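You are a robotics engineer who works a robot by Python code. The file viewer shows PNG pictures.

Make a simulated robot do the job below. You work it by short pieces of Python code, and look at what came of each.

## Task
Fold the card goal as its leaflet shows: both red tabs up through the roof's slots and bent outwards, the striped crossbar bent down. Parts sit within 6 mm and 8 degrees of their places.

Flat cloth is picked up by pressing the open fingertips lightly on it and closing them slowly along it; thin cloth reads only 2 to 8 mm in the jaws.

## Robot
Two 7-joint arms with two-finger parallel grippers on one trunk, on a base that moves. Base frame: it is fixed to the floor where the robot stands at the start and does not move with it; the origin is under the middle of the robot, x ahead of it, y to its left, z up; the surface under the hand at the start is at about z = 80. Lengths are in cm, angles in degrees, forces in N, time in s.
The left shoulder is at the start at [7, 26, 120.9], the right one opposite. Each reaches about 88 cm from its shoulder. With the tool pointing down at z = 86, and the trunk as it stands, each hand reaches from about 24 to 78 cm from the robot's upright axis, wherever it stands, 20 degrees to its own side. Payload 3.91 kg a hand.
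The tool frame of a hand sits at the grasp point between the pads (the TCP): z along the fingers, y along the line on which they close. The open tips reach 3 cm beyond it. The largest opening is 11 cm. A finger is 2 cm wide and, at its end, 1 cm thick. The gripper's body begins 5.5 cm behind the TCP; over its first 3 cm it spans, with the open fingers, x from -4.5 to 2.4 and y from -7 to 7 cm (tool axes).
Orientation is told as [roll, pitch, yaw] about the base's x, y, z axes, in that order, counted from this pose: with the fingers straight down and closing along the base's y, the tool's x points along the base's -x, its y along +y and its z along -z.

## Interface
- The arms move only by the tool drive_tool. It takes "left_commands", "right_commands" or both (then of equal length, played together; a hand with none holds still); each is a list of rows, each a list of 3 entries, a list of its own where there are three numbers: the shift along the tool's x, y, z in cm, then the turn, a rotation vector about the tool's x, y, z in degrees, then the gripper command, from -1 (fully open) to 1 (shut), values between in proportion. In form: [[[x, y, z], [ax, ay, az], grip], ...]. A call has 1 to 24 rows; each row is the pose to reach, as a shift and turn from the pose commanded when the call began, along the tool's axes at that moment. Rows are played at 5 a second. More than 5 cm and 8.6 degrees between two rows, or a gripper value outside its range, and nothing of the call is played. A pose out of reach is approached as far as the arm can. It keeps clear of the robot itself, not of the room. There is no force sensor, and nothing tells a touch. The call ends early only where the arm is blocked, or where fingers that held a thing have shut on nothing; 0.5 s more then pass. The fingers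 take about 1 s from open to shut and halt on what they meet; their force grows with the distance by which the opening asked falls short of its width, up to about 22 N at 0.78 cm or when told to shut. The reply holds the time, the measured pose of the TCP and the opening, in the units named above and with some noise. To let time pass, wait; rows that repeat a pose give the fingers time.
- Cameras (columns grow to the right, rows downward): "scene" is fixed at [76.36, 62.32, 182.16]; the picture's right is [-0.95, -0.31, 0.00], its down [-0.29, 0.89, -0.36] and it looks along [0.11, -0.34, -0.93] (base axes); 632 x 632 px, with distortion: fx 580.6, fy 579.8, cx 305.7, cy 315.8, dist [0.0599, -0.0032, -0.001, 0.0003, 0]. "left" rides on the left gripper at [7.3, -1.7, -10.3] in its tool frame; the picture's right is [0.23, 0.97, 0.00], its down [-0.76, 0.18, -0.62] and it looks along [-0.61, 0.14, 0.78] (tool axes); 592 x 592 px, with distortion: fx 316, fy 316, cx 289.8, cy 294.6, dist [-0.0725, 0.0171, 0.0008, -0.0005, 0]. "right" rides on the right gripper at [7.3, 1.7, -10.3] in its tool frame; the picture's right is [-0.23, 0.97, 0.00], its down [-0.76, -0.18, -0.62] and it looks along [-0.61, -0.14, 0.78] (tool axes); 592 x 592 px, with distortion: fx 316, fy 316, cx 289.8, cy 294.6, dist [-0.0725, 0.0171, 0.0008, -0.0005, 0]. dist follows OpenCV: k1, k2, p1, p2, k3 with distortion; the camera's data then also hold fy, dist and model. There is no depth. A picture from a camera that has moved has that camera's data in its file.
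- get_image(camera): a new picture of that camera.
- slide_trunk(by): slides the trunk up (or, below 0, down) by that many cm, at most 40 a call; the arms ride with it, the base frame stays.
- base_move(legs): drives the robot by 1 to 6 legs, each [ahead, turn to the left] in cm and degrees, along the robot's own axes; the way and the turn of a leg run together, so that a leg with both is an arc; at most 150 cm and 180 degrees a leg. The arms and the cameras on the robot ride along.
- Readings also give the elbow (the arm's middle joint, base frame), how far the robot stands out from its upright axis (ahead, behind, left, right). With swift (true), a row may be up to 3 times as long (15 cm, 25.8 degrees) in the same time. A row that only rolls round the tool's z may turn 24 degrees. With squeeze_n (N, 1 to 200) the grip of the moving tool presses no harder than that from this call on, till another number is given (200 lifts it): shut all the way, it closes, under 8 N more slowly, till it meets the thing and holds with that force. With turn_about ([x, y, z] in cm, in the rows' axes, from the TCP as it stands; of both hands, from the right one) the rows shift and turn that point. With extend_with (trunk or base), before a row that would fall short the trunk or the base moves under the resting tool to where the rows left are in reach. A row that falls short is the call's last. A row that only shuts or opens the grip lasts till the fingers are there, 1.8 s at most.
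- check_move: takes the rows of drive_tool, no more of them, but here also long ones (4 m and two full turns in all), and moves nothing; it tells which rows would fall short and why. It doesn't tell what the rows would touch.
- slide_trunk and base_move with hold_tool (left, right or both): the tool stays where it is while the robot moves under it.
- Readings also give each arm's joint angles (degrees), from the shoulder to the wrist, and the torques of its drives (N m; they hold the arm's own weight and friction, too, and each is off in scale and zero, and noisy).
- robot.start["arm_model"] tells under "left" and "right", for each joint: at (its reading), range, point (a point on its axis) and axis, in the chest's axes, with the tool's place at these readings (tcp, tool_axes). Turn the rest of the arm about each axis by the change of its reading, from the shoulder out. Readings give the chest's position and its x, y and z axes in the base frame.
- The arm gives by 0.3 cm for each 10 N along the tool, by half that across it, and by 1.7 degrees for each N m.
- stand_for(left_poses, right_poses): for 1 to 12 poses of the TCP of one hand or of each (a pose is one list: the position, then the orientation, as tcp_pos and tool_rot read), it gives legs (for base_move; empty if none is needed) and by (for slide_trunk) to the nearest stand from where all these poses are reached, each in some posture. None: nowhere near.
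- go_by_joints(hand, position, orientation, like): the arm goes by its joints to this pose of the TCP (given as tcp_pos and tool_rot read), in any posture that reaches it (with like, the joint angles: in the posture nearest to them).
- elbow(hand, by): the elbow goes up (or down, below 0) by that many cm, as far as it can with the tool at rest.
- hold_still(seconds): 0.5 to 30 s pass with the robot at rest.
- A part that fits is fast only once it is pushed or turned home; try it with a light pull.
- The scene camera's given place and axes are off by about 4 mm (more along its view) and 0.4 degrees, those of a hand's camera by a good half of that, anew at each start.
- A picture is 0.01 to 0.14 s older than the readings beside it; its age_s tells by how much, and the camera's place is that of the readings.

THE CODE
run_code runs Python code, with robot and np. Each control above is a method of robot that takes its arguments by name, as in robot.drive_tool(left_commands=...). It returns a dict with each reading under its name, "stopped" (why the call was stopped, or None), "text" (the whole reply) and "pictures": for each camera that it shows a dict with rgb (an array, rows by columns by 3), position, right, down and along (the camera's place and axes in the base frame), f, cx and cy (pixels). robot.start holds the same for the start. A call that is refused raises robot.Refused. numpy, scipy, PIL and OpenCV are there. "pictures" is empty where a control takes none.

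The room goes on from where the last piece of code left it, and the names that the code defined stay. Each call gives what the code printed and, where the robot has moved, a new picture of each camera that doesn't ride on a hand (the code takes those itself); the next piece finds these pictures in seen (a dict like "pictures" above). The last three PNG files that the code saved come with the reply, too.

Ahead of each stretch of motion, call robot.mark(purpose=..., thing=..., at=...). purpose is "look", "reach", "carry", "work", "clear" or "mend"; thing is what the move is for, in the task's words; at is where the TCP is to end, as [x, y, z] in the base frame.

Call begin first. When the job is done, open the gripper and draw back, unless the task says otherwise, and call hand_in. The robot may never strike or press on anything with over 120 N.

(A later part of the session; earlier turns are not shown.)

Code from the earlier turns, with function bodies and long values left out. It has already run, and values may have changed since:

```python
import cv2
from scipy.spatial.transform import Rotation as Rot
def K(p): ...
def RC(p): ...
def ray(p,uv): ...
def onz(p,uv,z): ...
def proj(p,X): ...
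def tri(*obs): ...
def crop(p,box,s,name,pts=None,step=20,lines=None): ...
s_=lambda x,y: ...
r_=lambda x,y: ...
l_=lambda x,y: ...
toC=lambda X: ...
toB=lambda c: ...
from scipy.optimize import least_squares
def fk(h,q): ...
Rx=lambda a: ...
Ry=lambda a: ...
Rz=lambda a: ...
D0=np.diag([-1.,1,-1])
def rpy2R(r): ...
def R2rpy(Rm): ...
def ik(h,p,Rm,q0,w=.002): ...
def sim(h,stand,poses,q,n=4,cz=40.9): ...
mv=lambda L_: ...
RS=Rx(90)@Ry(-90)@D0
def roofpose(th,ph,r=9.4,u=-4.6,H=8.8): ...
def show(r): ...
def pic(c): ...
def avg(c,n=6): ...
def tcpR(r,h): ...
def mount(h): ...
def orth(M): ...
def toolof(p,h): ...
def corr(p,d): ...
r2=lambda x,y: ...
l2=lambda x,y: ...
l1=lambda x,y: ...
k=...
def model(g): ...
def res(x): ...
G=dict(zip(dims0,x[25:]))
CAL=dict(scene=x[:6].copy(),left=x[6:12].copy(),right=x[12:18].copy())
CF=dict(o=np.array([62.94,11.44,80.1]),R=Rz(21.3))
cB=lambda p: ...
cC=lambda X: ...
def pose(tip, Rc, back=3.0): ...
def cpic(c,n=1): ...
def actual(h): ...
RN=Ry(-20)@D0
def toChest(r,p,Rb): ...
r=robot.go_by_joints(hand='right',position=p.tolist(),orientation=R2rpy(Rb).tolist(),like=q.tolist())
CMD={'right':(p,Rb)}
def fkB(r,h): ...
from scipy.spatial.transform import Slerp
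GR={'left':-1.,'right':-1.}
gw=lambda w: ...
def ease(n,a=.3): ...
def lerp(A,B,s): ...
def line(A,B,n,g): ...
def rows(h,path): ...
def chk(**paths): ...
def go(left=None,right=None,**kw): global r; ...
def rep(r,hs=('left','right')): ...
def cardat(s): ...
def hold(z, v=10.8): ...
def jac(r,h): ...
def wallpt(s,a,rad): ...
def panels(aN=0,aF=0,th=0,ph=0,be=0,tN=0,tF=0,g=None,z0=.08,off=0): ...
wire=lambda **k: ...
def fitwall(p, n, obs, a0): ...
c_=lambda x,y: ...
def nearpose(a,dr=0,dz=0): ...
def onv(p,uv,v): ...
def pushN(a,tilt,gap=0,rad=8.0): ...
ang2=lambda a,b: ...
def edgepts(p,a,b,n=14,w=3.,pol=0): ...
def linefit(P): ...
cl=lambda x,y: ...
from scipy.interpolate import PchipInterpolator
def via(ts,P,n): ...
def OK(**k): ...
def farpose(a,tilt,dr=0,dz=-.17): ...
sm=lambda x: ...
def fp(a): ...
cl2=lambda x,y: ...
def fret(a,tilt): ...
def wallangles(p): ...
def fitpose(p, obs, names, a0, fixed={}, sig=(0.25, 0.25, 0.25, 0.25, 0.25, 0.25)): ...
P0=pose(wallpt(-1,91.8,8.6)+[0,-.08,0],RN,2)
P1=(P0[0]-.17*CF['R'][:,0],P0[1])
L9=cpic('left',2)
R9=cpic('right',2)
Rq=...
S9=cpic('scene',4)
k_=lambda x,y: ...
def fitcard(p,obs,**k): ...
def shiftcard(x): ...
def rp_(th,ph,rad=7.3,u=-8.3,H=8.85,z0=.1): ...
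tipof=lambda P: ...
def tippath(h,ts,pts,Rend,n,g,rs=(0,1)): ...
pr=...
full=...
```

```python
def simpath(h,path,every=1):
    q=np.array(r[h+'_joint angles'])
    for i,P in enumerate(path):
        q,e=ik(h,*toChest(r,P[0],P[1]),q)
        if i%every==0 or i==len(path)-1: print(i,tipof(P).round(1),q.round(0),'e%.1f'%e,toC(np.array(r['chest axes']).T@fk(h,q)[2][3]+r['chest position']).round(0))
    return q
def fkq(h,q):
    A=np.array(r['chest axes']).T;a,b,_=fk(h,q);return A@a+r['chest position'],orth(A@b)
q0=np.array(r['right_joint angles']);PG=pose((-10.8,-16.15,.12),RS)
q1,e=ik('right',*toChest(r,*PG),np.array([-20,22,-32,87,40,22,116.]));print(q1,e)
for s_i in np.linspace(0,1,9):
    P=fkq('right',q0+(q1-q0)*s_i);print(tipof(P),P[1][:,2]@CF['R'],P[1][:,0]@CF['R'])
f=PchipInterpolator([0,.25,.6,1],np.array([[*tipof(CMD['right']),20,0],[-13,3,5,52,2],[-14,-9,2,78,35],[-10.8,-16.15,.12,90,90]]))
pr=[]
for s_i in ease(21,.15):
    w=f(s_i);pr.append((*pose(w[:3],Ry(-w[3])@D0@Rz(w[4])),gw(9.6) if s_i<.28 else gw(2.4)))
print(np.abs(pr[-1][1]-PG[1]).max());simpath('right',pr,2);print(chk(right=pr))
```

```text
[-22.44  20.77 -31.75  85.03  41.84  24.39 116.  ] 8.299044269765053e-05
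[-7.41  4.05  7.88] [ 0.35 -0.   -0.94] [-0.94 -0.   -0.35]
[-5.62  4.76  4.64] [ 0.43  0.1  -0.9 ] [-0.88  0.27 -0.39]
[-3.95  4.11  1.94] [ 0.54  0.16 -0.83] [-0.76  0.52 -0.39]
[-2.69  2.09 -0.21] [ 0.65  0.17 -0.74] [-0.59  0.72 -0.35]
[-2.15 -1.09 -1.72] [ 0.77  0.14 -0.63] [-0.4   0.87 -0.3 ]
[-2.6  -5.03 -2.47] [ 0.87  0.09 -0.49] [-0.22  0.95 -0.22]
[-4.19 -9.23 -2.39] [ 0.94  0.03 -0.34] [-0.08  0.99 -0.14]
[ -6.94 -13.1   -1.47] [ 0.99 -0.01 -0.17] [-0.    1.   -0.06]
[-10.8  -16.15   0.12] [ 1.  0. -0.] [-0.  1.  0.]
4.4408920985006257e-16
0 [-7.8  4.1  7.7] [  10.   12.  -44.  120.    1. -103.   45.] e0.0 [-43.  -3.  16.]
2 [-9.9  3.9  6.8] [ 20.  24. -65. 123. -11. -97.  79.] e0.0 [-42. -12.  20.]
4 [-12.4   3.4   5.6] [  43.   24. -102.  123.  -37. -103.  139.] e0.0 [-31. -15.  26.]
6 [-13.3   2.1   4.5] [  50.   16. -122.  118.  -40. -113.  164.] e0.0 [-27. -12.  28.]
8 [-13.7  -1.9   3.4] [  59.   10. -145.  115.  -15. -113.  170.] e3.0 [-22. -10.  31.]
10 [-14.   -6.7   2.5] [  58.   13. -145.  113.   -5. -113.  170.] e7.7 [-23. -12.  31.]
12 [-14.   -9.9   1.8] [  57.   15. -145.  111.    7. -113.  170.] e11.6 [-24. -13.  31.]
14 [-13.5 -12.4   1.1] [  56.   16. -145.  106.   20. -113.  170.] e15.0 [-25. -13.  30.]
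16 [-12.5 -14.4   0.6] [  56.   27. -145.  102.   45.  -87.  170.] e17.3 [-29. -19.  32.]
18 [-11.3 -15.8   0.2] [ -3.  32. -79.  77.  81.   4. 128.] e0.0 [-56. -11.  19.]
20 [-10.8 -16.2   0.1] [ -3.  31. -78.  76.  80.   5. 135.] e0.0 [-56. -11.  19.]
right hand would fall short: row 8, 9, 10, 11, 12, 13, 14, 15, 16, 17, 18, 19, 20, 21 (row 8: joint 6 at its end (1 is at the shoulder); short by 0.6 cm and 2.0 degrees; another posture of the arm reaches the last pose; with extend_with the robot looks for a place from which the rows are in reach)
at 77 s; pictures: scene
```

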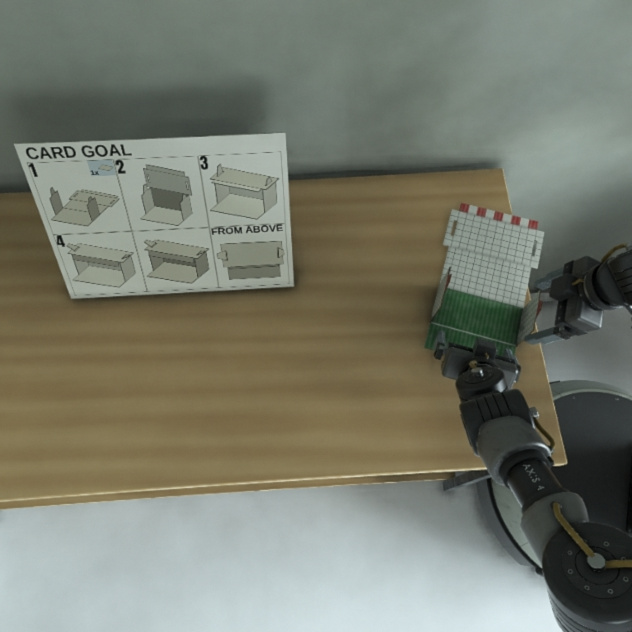

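```python
ft=PchipInterpolator([0,.2,.4,.7,1],np.array([tipof(CMD['right']),(-12.6,4,6),(-14.5,1.5,4),(-14.5,-8,1.5),(-10.8,-16.15,.12)]))
pr=[];q=q0.copy();ss=ease(19,.18)
for s_i in ss[:-1]:
    ql=q0+(q1-q0)*s_i;ql[6]=q0[6]+(q1[6]-q0[6])*sm((s_i-.2)/.8);ql[2]+=12*np.sin(np.pi*s_i)
    def ff(q):
        P=fkq('right',q);return np.r_[(tipof(P)-ft(s_i))*20,(q-ql)*[.3,.3,1,.3,1,1,1],(P[1][:,1]@CF['R'])[0]*300*sm((.32-s_i)/.15)]
    q=least_squares(ff,q).x;pr.append((*fkq('right',q),gw(9.6) if s_i<.26 else gw(2.4)))
pr.append((*PG,gw(2.4)))
def steps(h,path):
    P=[CMD[h]]+path;return np.array([[np.linalg.norm(b[0]-a[0]),np.degrees(Rot.from_matrix(a[1].T@b[1]).magnitude())] for a,b in zip(P,P[1:])])
print(steps('right',pr).T);simpath('right',pr,2);print(chk(right=pr))
print([np.round(cC(P[0]+3*P[1][:,2]+5*P[1][:,1]),1).tolist() for P in pr[:8]])
full=[pr[i] for i in(1,3,5,7,9,11,13,15,18)]+[(*rp_(a,b),1) for a,b in[(0,0),(0,45),(0,90),(0,130),(0,168),(5,120),(25,75),(60,45),(89,35),(89,60),(89,90)]]
print(chk(right=full))
```

```text
[[ 0.35  1.02  1.58  1.81  1.44  1.41  1.39  1.35  1.59  2.05  2.26  2.22  1.94  1.87  1.96  2.01  1.56  0.94  0.32]
 [ 1.06  3.28  4.93  5.7   5.27  6.16 30.16 10.92  9.98  8.83  7.84  7.05  6.47  6.05  5.82  5.64  4.28  2.59  0.87]]
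0 [-7.9  4.1  7.7] [   9.   11.  -42.  120.    2. -103.   42.] e0.0 [-43.  -3.  16.]
2 [-10.1   4.1   7.1] [  1.  13. -40. 125.   4. -94.  41.] e0.0 [-49.  -3.  16.]
4 [-12.7   4.    5.9] [-10.  16. -37. 128.   6. -77.  41.] e0.0 [-56.  -2.  16.]
6 [-14.2   2.6   4.6] [-21.  11. -31. 127.  16. -61.  56.] e0.0 [-62.   3.  17.]
8 [-14.5  -0.1   3.4] [-28.  10. -28. 124.  20. -44.  67.] e0.0 [-65.   6.  19.]
10 [-14.5  -4.5   2.2] [-32.   9. -25. 119.  23. -27.  78.] e0.0 [-68.   6.  20.]
12 [-14.5  -8.7   1.3] [-34.  10. -22. 112.  25. -10.  89.] e0.0 [-69.   6.  20.]
14 [-13.3 -12.3   0.7] [-33.  10. -19. 102.  25.   8.  98.] e0.0 [-68.   5.  20.]
16 [-11.5 -15.2   0.2] [-28.  12. -16.  91.  24.  23. 104.] e0.0 [-66.   3.  19.]
18 [-10.8 -16.2   0.1] [-27.  13. -16.  87.  23.  28. 106.] e0.0 [-65.   2.  19.]
every row is in reach
[[-7.9, 9.1, 7.8], [-8.8, 9.1, 7.8], [-10.1, 9.0, 7.8], [-11.7, 8.9, 7.6], [-12.7, 8.7, 7.4], [-13.4, 8.1, 7.1], [-12.1, 5.9, 7.5], [-11.9, 4.1, 7.3]]
every row is in reach
at 77 s; pictures: scene
```

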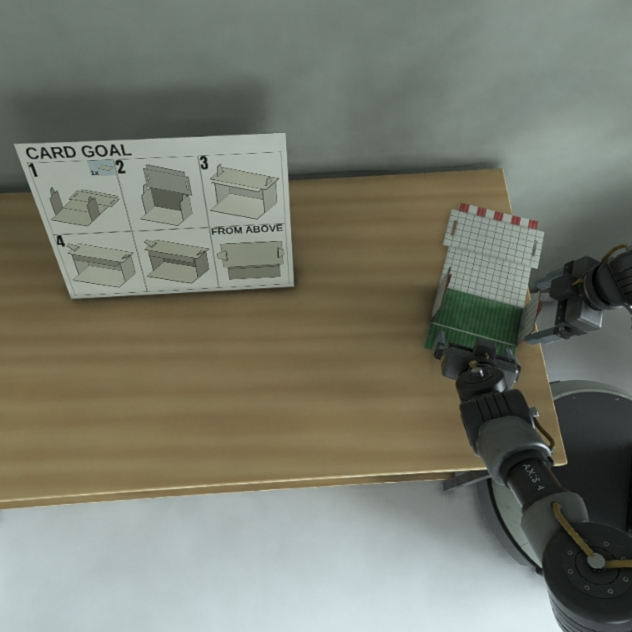

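```python
from scipy.ndimage import gaussian_filter1d
def resample(h,path,n,sig=0,a=.15,wp=2.5):
    P=[(*CMD[h],GR[h])]+path;st=steps(h,path);L_=np.r_[0,np.cumsum(np.maximum(st[:,0]*wp,st[:,1])+1e-6)];L_/=L_[-1]
    sl=Slerp(L_,Rot.from_matrix([p[1] for p in P]));tp=PchipInterpolator(L_,np.array([p[0]+3*p[1][:,2] for p in P]));out=[]
    for s_i in np.clip(ease(n,a),0,1):
        Q=sl(s_i).as_matrix();out.append((tp(s_i)-3*Q[:,2],Q,P[min(np.searchsorted(L_,s_i),len(P)-1)][2]))
    return out
rv=np.array([Rot.from_matrix(CMD['right'][1].T@p[1]).as_rotvec() for p in pr]);rs=gaussian_filter1d(rv,1.3,axis=0,mode='nearest');rs[:2]=rv[:2];rs[-3:]=rv[-3:]
pr2=[]
for p,v_ in zip(pr,rs):
    Q=CMD['right'][1]@Rot.from_rotvec(v_).as_matrix();pr2.append((p[0]+3*p[1][:,2]-3*Q[:,2],Q,p[2]))
pr2=resample('right',pr2,20);print(steps('right',pr2).max(0),[ (tipof(p).round(1).tolist(),round(p[2],1)) for p in pr2[:8]])
OK(right=pr2)
robot.mark(purpose='reach',thing='roof of the card goal',at=rp_(0,0)[0].tolist())
go(right=pr2)
R9=cpic('right',2);L9=cpic('left',2);S9=cpic('scene',2);wallangles(L9)
crop(R9,(0,0,592,400),2.5,'b.png',lines=wire(aN=90.7,aF=90.7));crop(S9,(480,190,600,290),9,'a.png',lines=wire(aN=90.7,aF=90.7))
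```

```text
[2.83 7.49] [([-7.9, 4.1, 7.7], -0.7), ([-8.9, 4.1, 7.4], -0.7), ([-10.5, 4.1, 6.9], -0.7), ([-12.3, 4.0, 6.2], -0.7), ([-13.1, 3.9, 5.6], 0.6), ([-13.6, 3.4, 5.2], 0.6), ([-14.0, 3.0, 4.9], 0.6), ([-14.3, 2.4, 4.5], 0.6)]
t 81.2 stopped None chest [7.54, 23.68, 132.84] ["right joints allow a turn about the tool's z of: [90.0, -300.0]"]
  right tip(card) [-10.68 -16.07  -0.02] err [ 0.12  0.07 -0.15] fk [ 0.09  0.09 -0.07] rot [ 0.2  -0.2   0.15] w 3.87 
     q [-10.7, 29.3, -60.7, 79.8, 68.2, 13.3, 129.6] elbow [-59.  -9.  19.] tau [1.11, 5.02, 1.66, 3.4, 1.06, 0.61, 0.02]
floor -0.03 near 90.87 far 91.08 [-7.72  0.12  0.2 ] [8.16 0.12 0.2 ] 0.00389249745143983 0.0010393332745573733
at 82 s; pictures: scene, b.png, a.png
```

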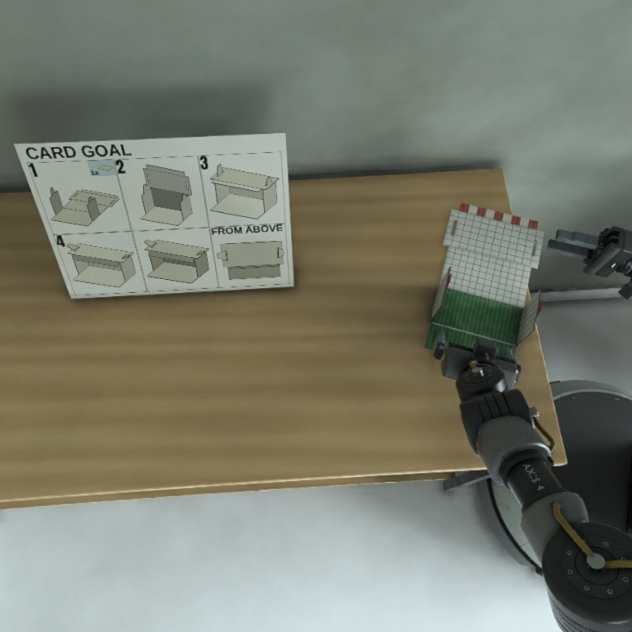

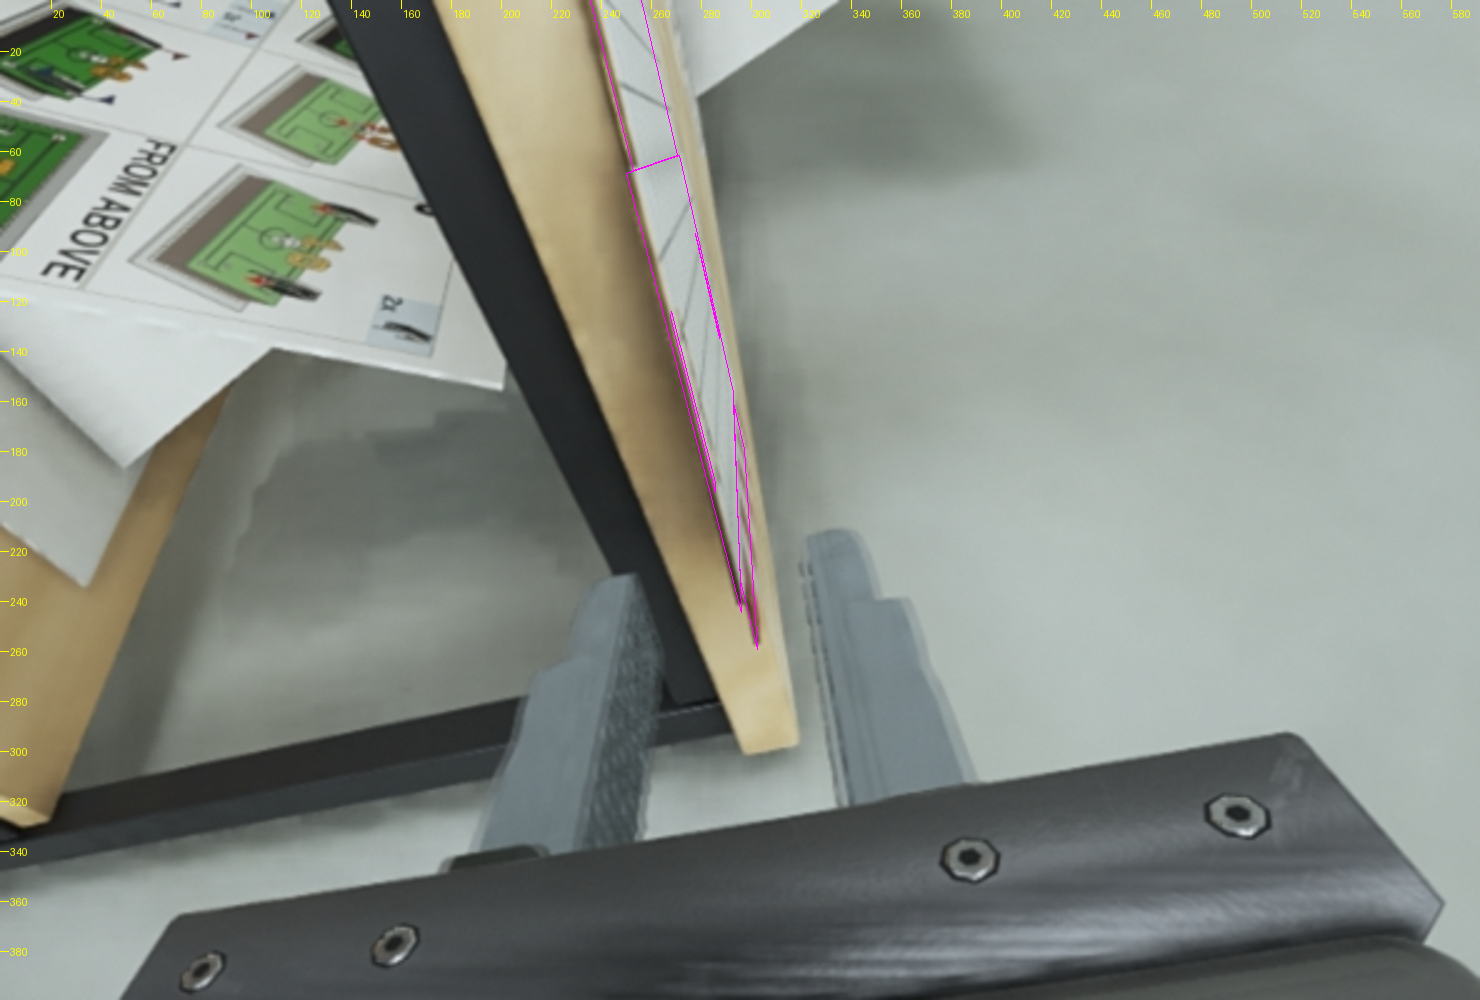

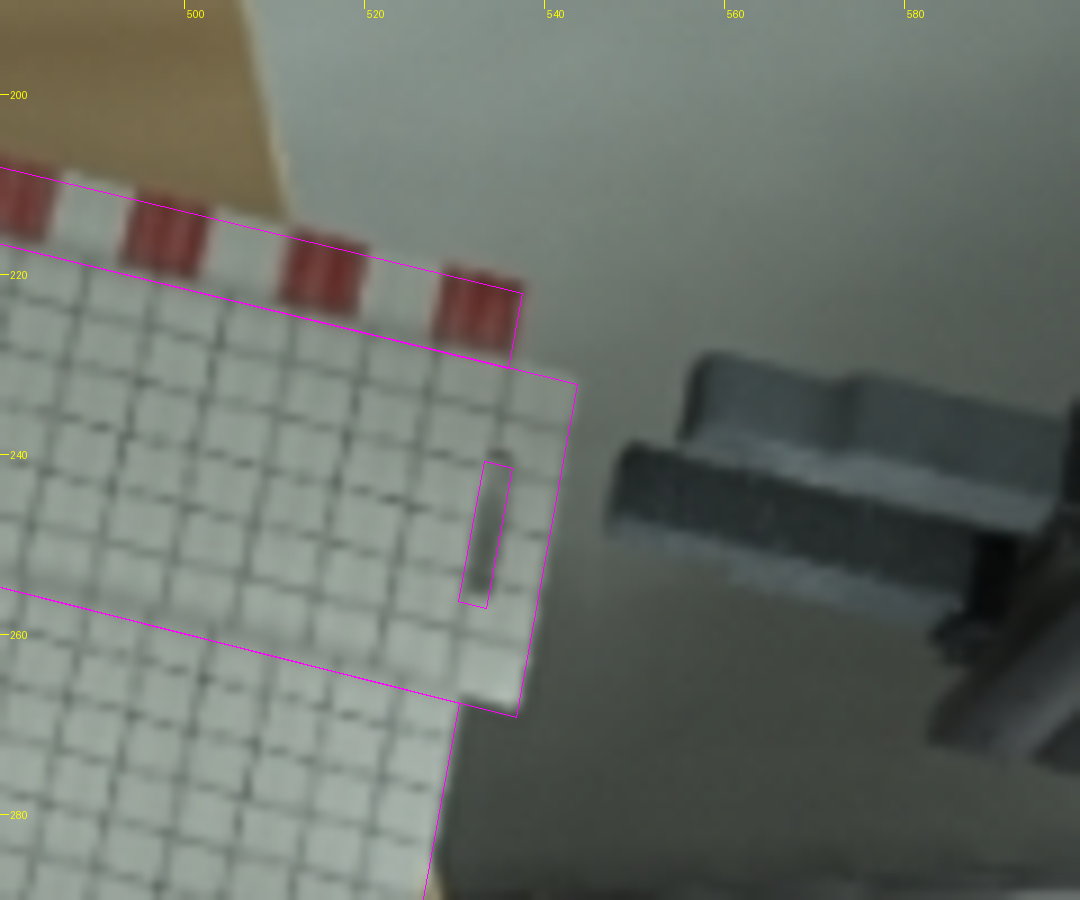

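```python
R9=cpic('right',2);S9=cpic('scene',3)
def padlines(h,w,P=None):
    p,Q=P or CMD[h];return [np.array([p+Q@[x,s*w/2,z] for x,z in[(1,0),(1,3),(-1,3),(-1,0)]]) for s in(-1,1)]
crop(R9,(220,190,360,290),10,'b.png',step=10);crop(S9,(520,210,580,280),14,'a.png',lines=wire(aN=90.7,aF=90.7,off=.1)+padlines('right',2.7),step=10)
```

```text
at 82 s; pictures: b.png, a.png
```

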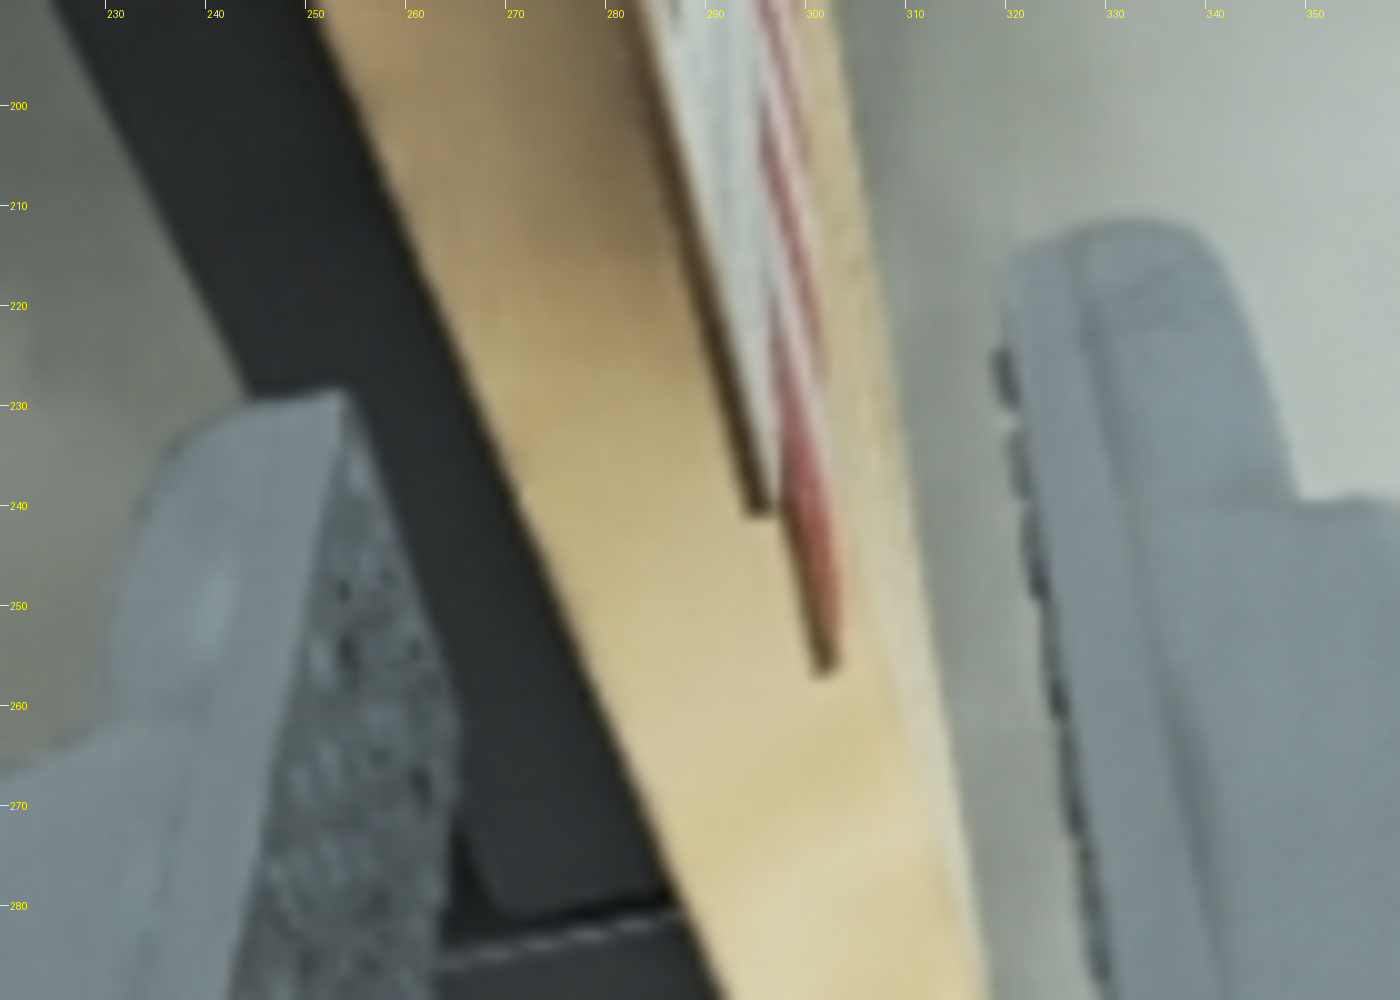

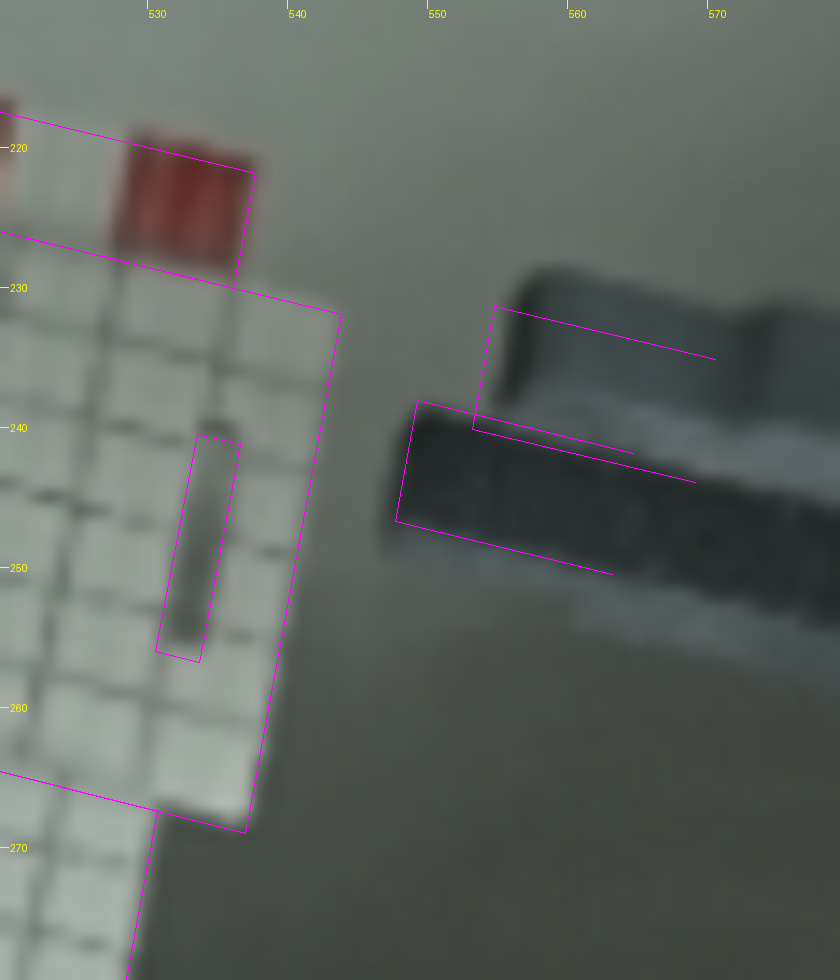

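```python
def camat(h,P,p):
    t,M=mount(h);q=dict(p);q['position']=P[0]+P[1]@t;q['right'],q['down'],q['along']=M@P[1].T;return corr(q,CAL[h])
Ps=panels(z0=.1)
def f_(d):
    q=camat('right',(CMD['right'][0]+CF['R']@d,CMD['right'][1]),R9)
    return np.r_[(proj(q,cB([Ps['roof'][1],Ps['bar'][1]]))-[(295.2,241),(301.8,257)]).ravel()/.6,(d[:2]-[.1,.25])/.12]
s=least_squares(f_,np.zeros(3));print(s.x,s.fun)
q=camat('right',CMD['right'],R9);print([proj(q,l[1:3]) for l in padlines('right',3.25)])
q=camat('right',(CMD['right'][0]+CF['R']@s.x,CMD['right'][1]),R9);crop(q,(200,0,340,140),8,'a.png',lines=wire(z0=.1))
```

```text
[-0.06 -0.08  0.  ] [ 0.19  1.41 -0.02 -0.66 -1.37 -2.74]
[array([[254.14, 228.88],
       [265.45, 262.62]]), array([[320.01, 214.64],
       [326.86, 250.37]])]
at 82 s; pictures: a.png
```

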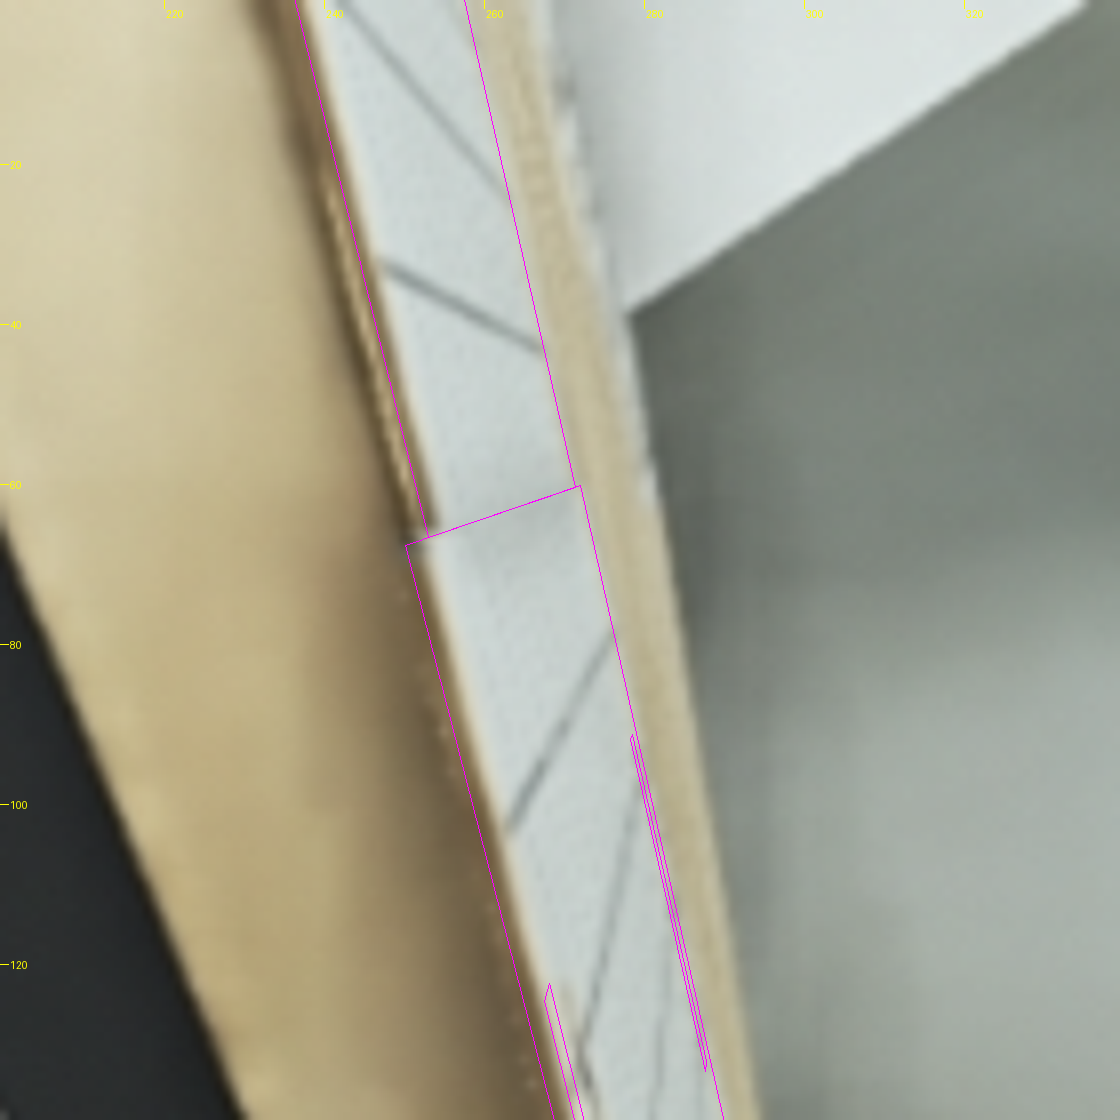

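```python
P1=rp_(0,0,z0=.12)
pr=line(CMD['right'],P1,3,gw(2.0))+[(*P1,1)]
go(right=pr,squeeze_n=12)
R9=cpic('right',1);crop(R9,(200,140,400,320),5,'a.png')
assert r['right_width']<.5
pr=[(*rp_(0,80*s_i),1) for s_i in ease(12,.2)];OK(right=pr)
robot.mark(purpose='work',thing="roof's crease (set it)",at=rp_(0,168)[0].tolist())
go(right=pr)
R10=cpic('right',1);S10=cpic('scene',2)
crop(R10,(0,0,592,400),2.5,'b.png',lines=wire(aN=90.7,aF=90.7,ph=80));crop(S10,(400,180,620,380),6,'c.png',lines=wire(aN=90.7,aF=90.7,ph=80))
```

```text
t 83.9 stopped None chest [7.53, 23.68, 132.84] ["right joints allow a turn about the tool's z of: [90.0, -310.0]"]
  right tip(card) [ -8.11 -16.27  -0.1 ] err [ 0.19 -0.13 -0.25] fk [ 0.11 -0.01 -0.03] rot [ 0.   -0.5   0.15] w 0.13 
     q [-8.3, 28.8, -59.5, 78.5, 65.8, 12.3, 129.7] elbow [-58.  -9.  18.] tau [0.99, 3.98, 1.8, 3.08, 1.04, 0.54, 0.03]
t 86.7 stopped None chest [7.54, 23.69, 132.75] ["right joints allow a turn about the tool's z of: [150.0, -200.0]"]
  right tip(card) [ -8.17 -10.28   7.21] err [ 0.13 -0.16 -0.09] fk [ 0.05 -0.08 -0.23] rot [-0.   -0.28 -0.07] w 0.12 
     q [-8.4, 29.5, -63.6, 99.2, 67.6, 3.6, 31.2] elbow [-58.  -9.  19.] tau [1.46, 2.65, 1.19, 5.03, -0.28, 0.78, 0.05]
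at 87 s; pictures: scene, a.png, b.png, c.png
```

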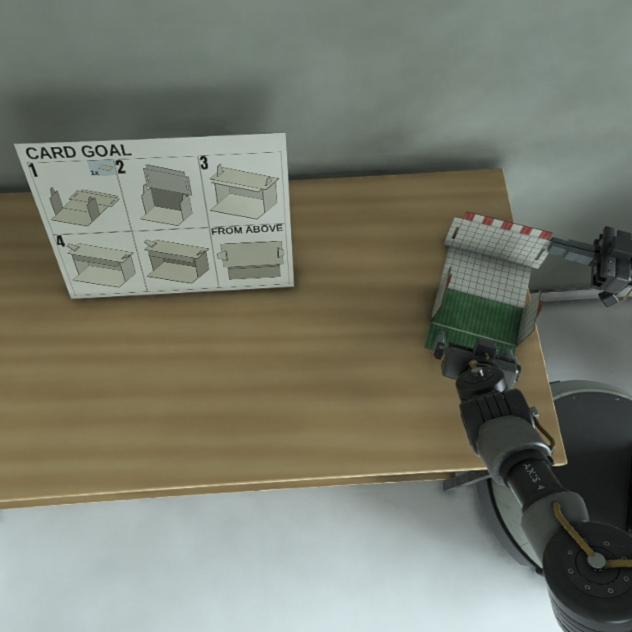

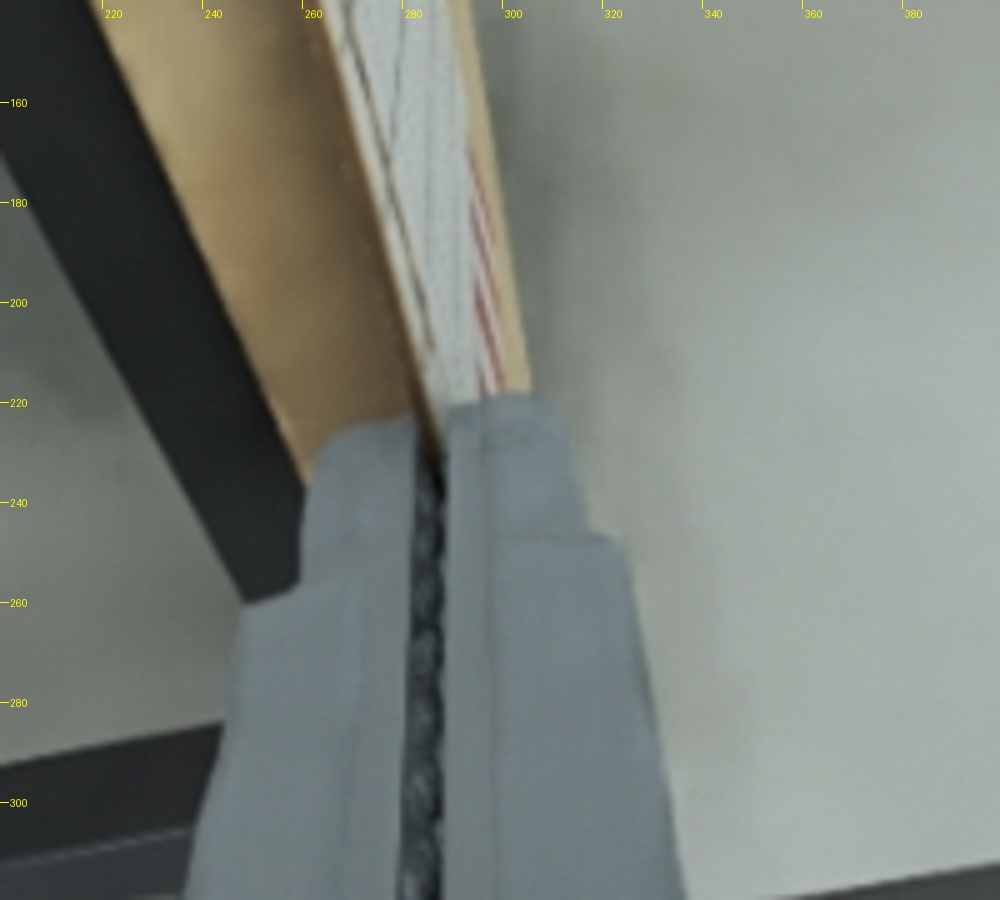

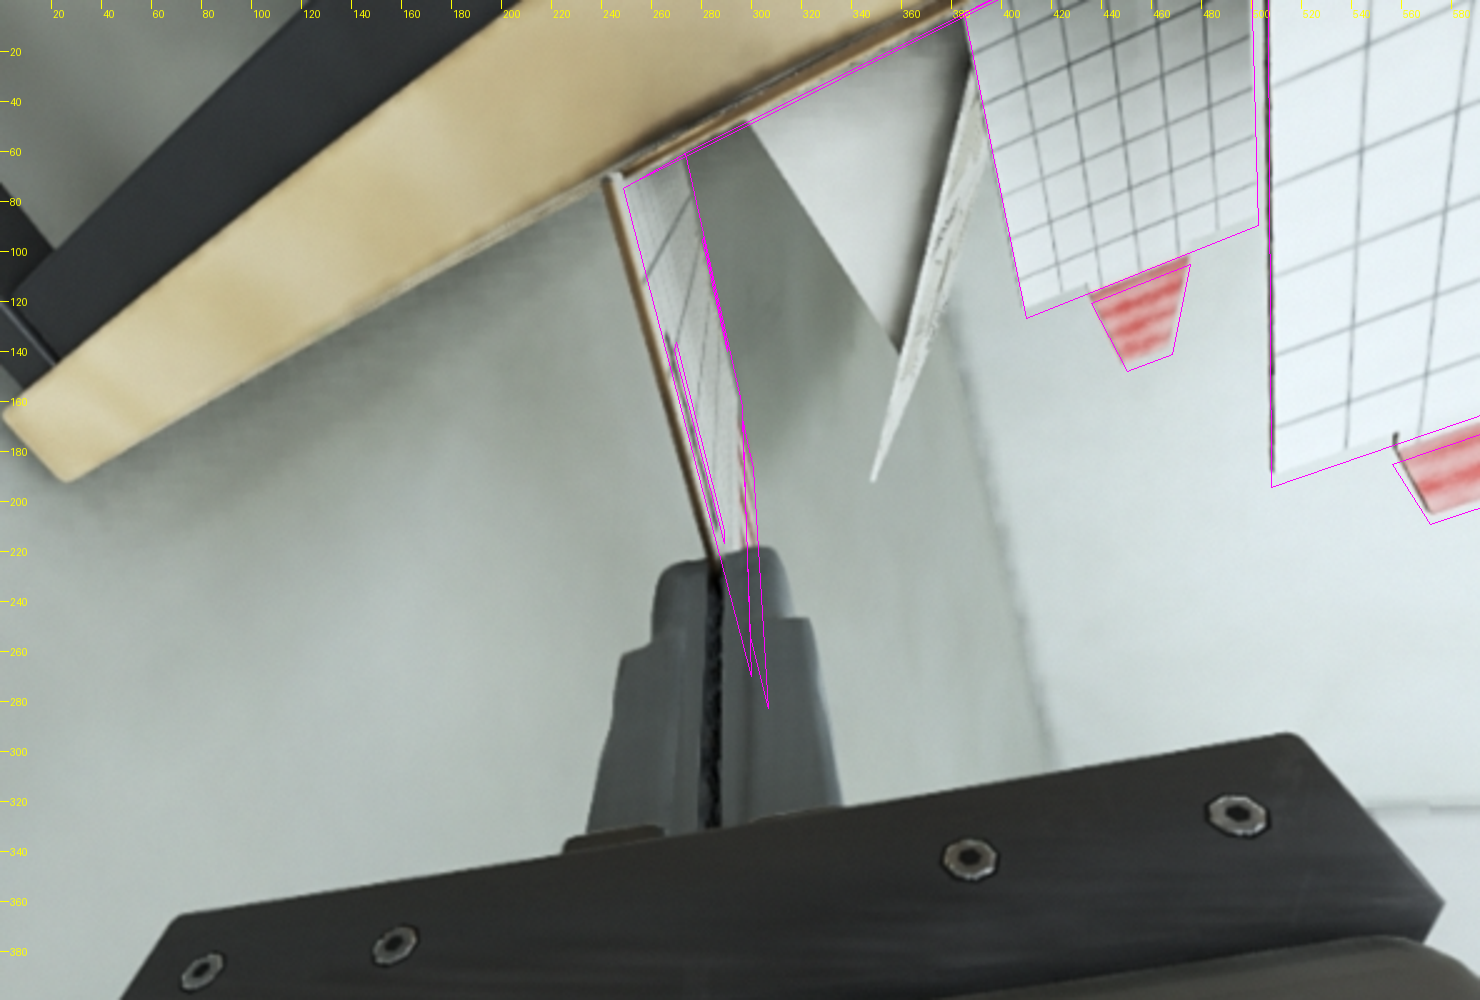

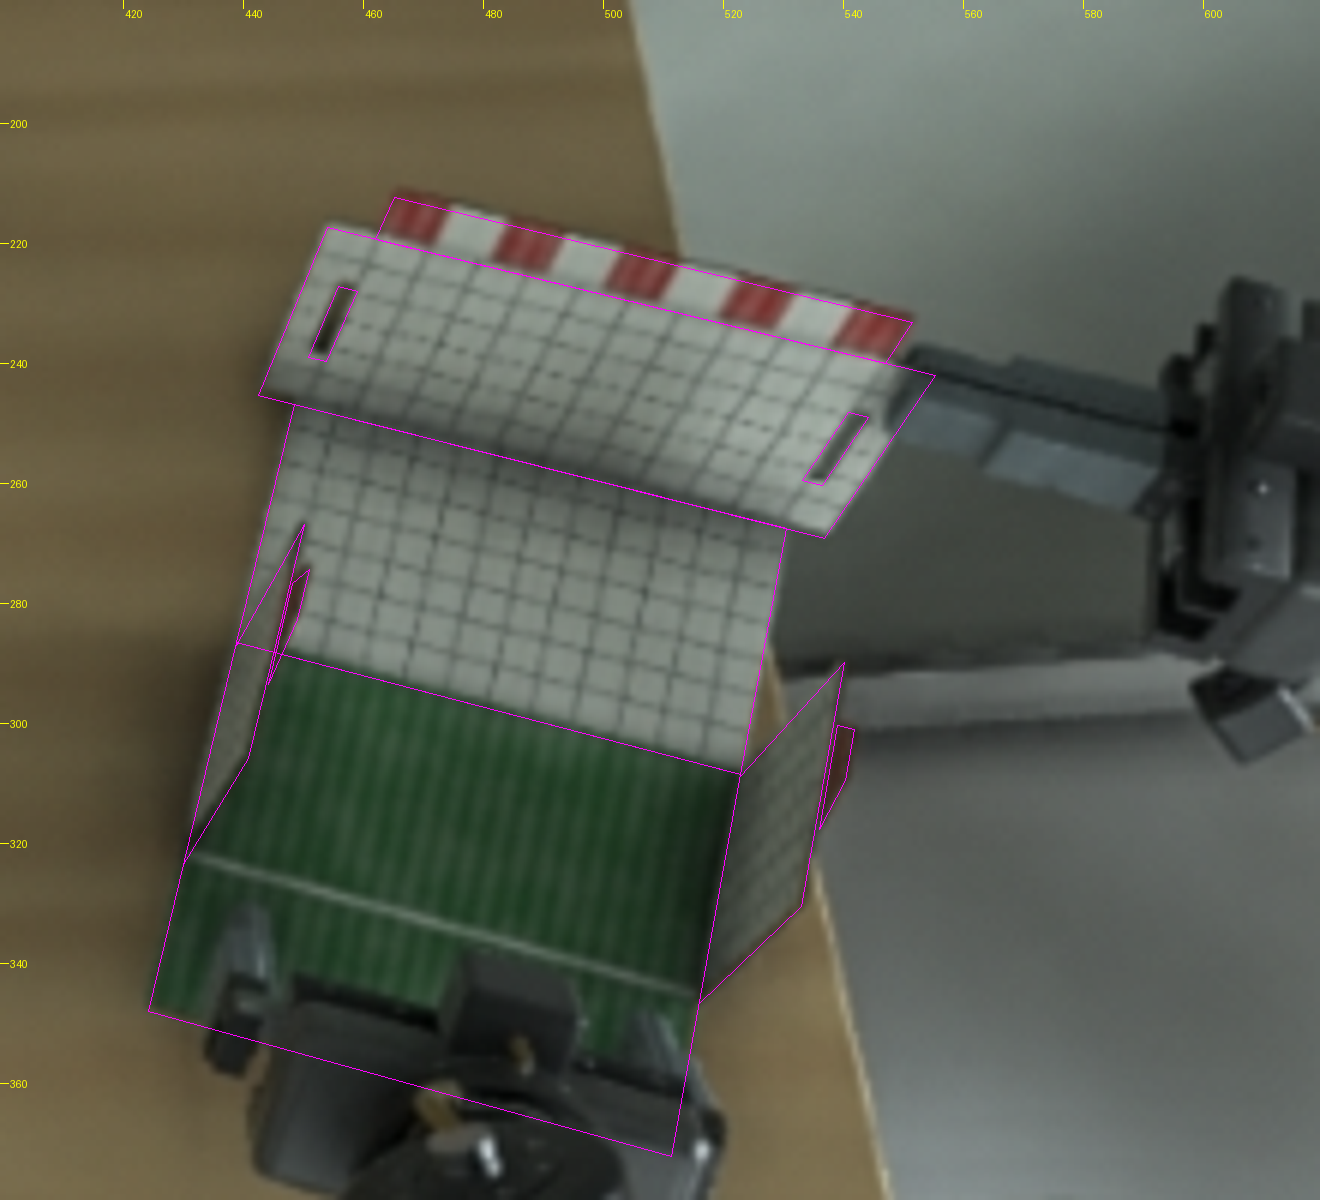

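```python
pr=[(*rp_(0,80+88*s_i),1) for s_i in ease(13,.2)];OK(right=pr)
go(right=pr)
R10=cpic('right',1);L10=cpic('left',1)
crop(R10,(0,0,592,400),2.5,'b.png',lines=wire(aN=90.7,aF=90.7,ph=168));crop(L10,(100,190,480,390),4,'c.png',lines=wire(aN=90.7,aF=90.7,ph=168))
```

```text
t 89.5 stopped None chest [7.56, 23.68, 132.73] ["right joints allow a turn about the tool's z of: [250.0, -120.0]"]
  right tip(card) [-8.26 -1.92  1.7 ] err [ 0.04 -0.2   0.06] fk [ 0.06 -0.19 -0.11] rot [-0.2  -0.29 -0.21] w 0.13 
     q [-6.6, 14.3, -64.1, 80.1, 67.9, 10.3, -54.4] elbow [-54.  -0.  16.] tau [2.21, -1.91, -0.8, 5.23, -0.91, 0.95, 0.0]
at 90 s; pictures: scene, b.png, c.png
```

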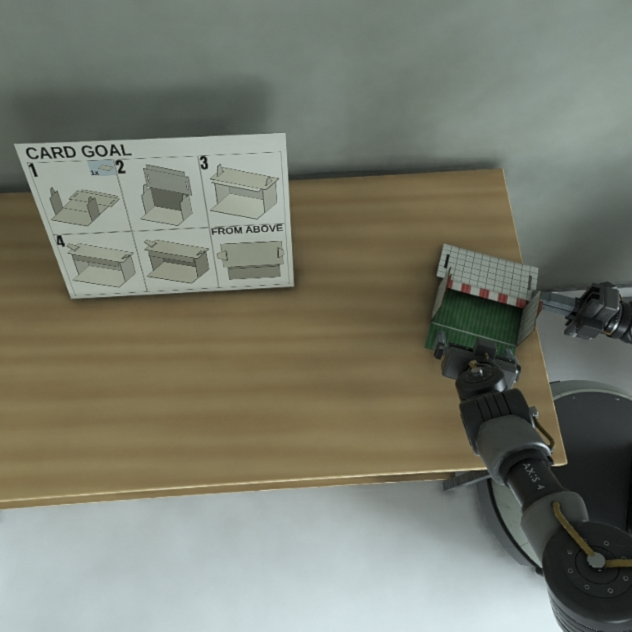

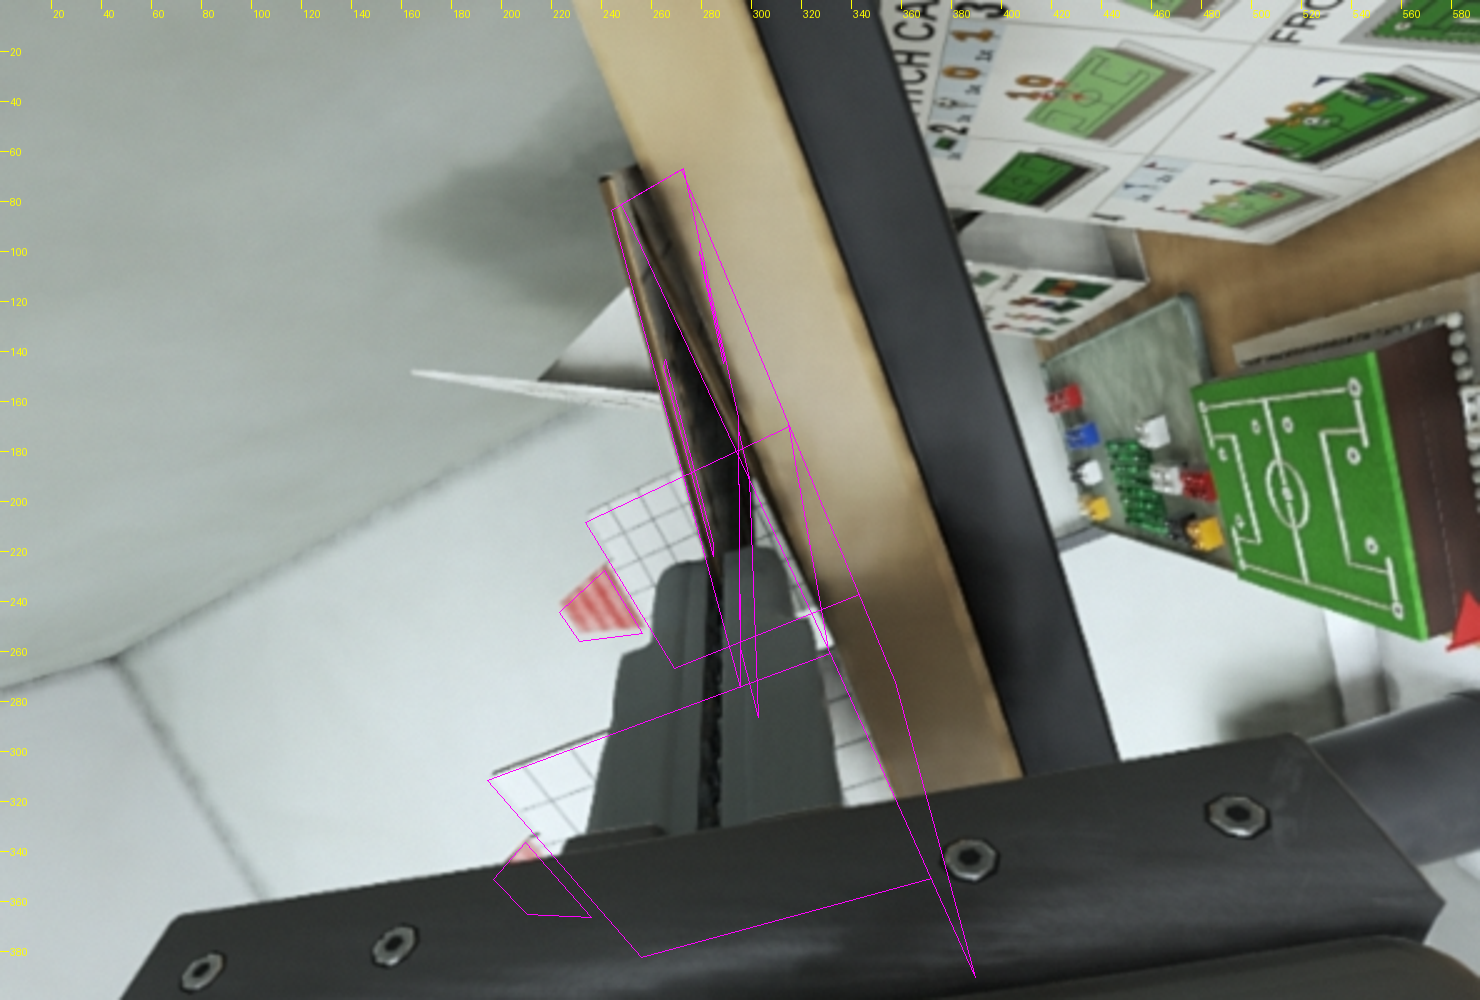

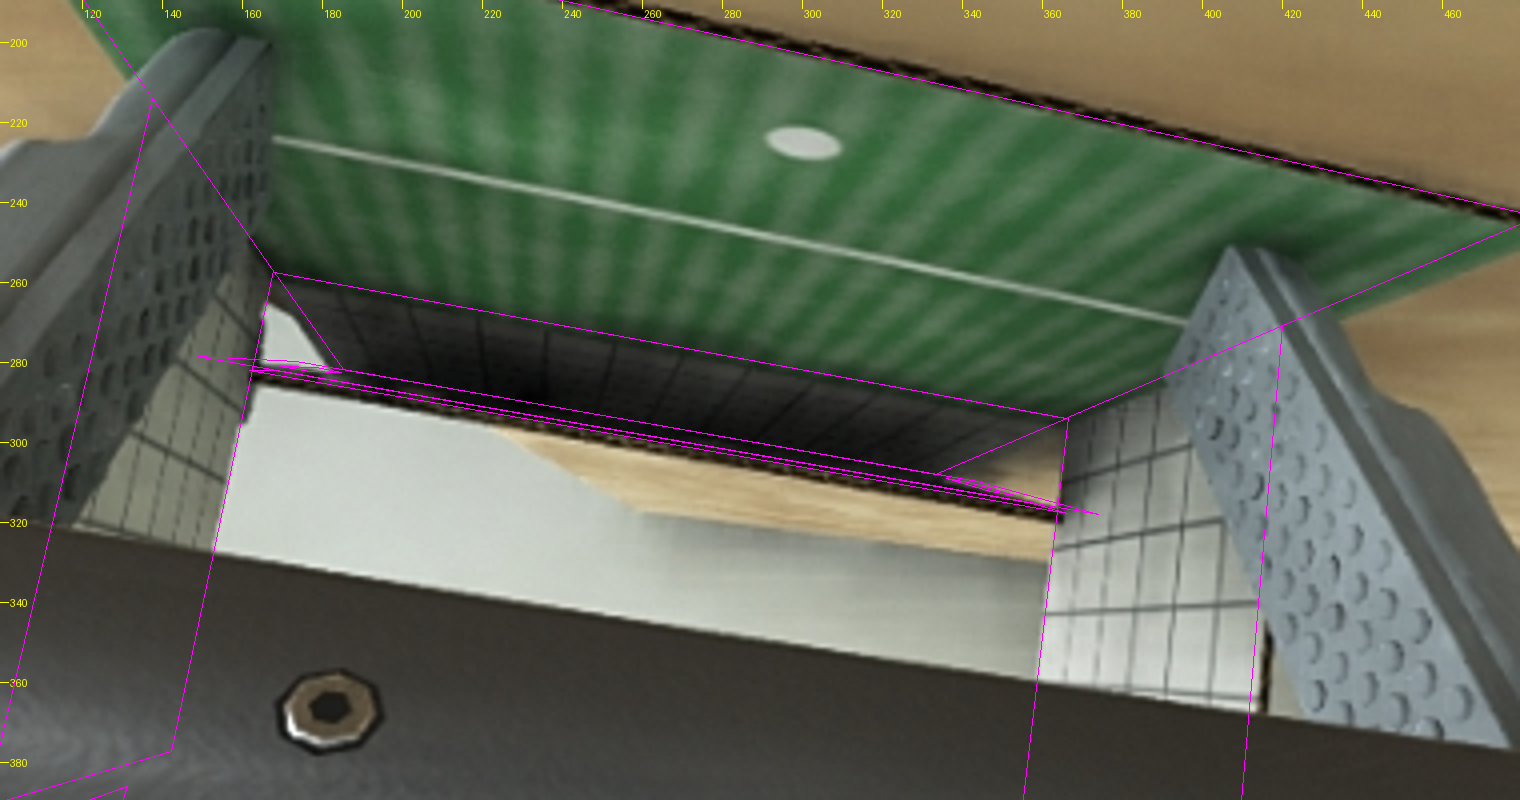

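```python
poly=np.array([(.12,0),(.12,9.02),(2.34,9.02),(2.34,9.4),(3.2,12.18),(4.82,12.18),(5.68,9.4),(7.93,9.02),(7.93,0)],np.float32)
def clear(th,ph):
    h=np.array([-8.88*np.cos(np.radians(th)),.1+8.88*np.sin(np.radians(th))]);A=np.radians(th+ph);d=np.array([-np.cos(A),np.sin(A)])
    return min(-cv2.pointPolygonTest(poly,tuple(map(float,h+d*k)),True) for k in np.linspace(2,10.35,30))
f=PchipInterpolator([0,.2,.45,.72,1],np.array([(0,168),(5,136),(27,88),(61,52),(90,35)],float))
tp=f(ease(20,.18));print([(int(a),int(b),round(clear(a,b),1)) for a,b in tp])
pr=[(*rp_(a,b),1) for a,b in tp];print(steps('right',pr).max(0));assert min(clear(*t) for t in tp)>.55
OK(right=pr)
robot.mark(purpose='work',thing='back wall (fold up)',at=pr[-1][0].tolist())
go(right=pr)
R10=cpic('right',2);L10=cpic('left',2);S10=cpic('scene',3);k=dict(aN=90.7,aF=90.7,th=90,ph=35)
crop(R10,(150,0,592,300),3.3,'a.png',lines=wire(**k));crop(L10,(100,190,480,390),4,'b.png',lines=wire(**k));crop(S10,(400,220,620,380),6,'c.png')
```

```text
[(0, 166, -1.1), (0, 162, -0.9), (0, 156, -0.6), (2, 147, 0.0), (4, 136, 0.9), (8, 125, 1.8), (13, 113, 3.0), (19, 100, 4.3), (25, 89, 5.1), (32, 80, 5.4), (40, 70, 5.3), (48, 62, 4.8), (56, 55, 4.1), (63, 50, 3.3), (70, 45, 2.6), (76, 41, 1.9), (82, 37, 1.6), (86, 36, 1.4), (89, 35, 0.9), (90, 35, 0.8)]
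[1.48 8.1 ]
Traceback (most recent call last):
  File "code46", line 8, in <module>
    pr=[(*rp_(a,b),1) for a,b in tp];print(steps('right',pr).max(0));assert min(clear(*t) for t in tp)>.55
                                                                            ^^^^^^^^^^^^^^^^^^^^^^^^^^^^^^
AssertionError
at 90 s; pictures: none, as the robot has not moved
```

```python
OK(right=pr)
robot.mark(purpose='work',thing='back wall (fold up)',at=pr[-1][0].tolist())
go(right=pr)
R10=cpic('right',2);L10=cpic('left',2);S10=cpic('scene',3);k=dict(aN=90.7,aF=90.7,th=90,ph=35)
crop(R10,(150,0,592,300),3.3,'a.png',lines=wire(**k));crop(L10,(100,190,480,390),4,'b.png',lines=wire(**k));crop(S10,(400,220,620,380),6,'c.png')
```

```text
t 94.0 stopped None chest [7.56, 23.71, 132.73] ["right joints allow a turn about the tool's z of: [220.0, -130.0]"]
  right tip(card) [-8.21  4.1  14.93] err [ 0.09 -0.08 -0.01] fk [ 0.01 -0.03 -0.18] rot [-0.2  -0.23 -0.08] w 0.13 
     q [-9.9, 11.0, -63.1, 110.4, 63.9, 1.0, -42.4] elbow [-56.   2.  15.] tau [-0.02, -1.61, 0.07, 4.97, -0.63, 0.65, 0.17]
at 94 s; pictures: scene, a.png, b.png, c.png
```

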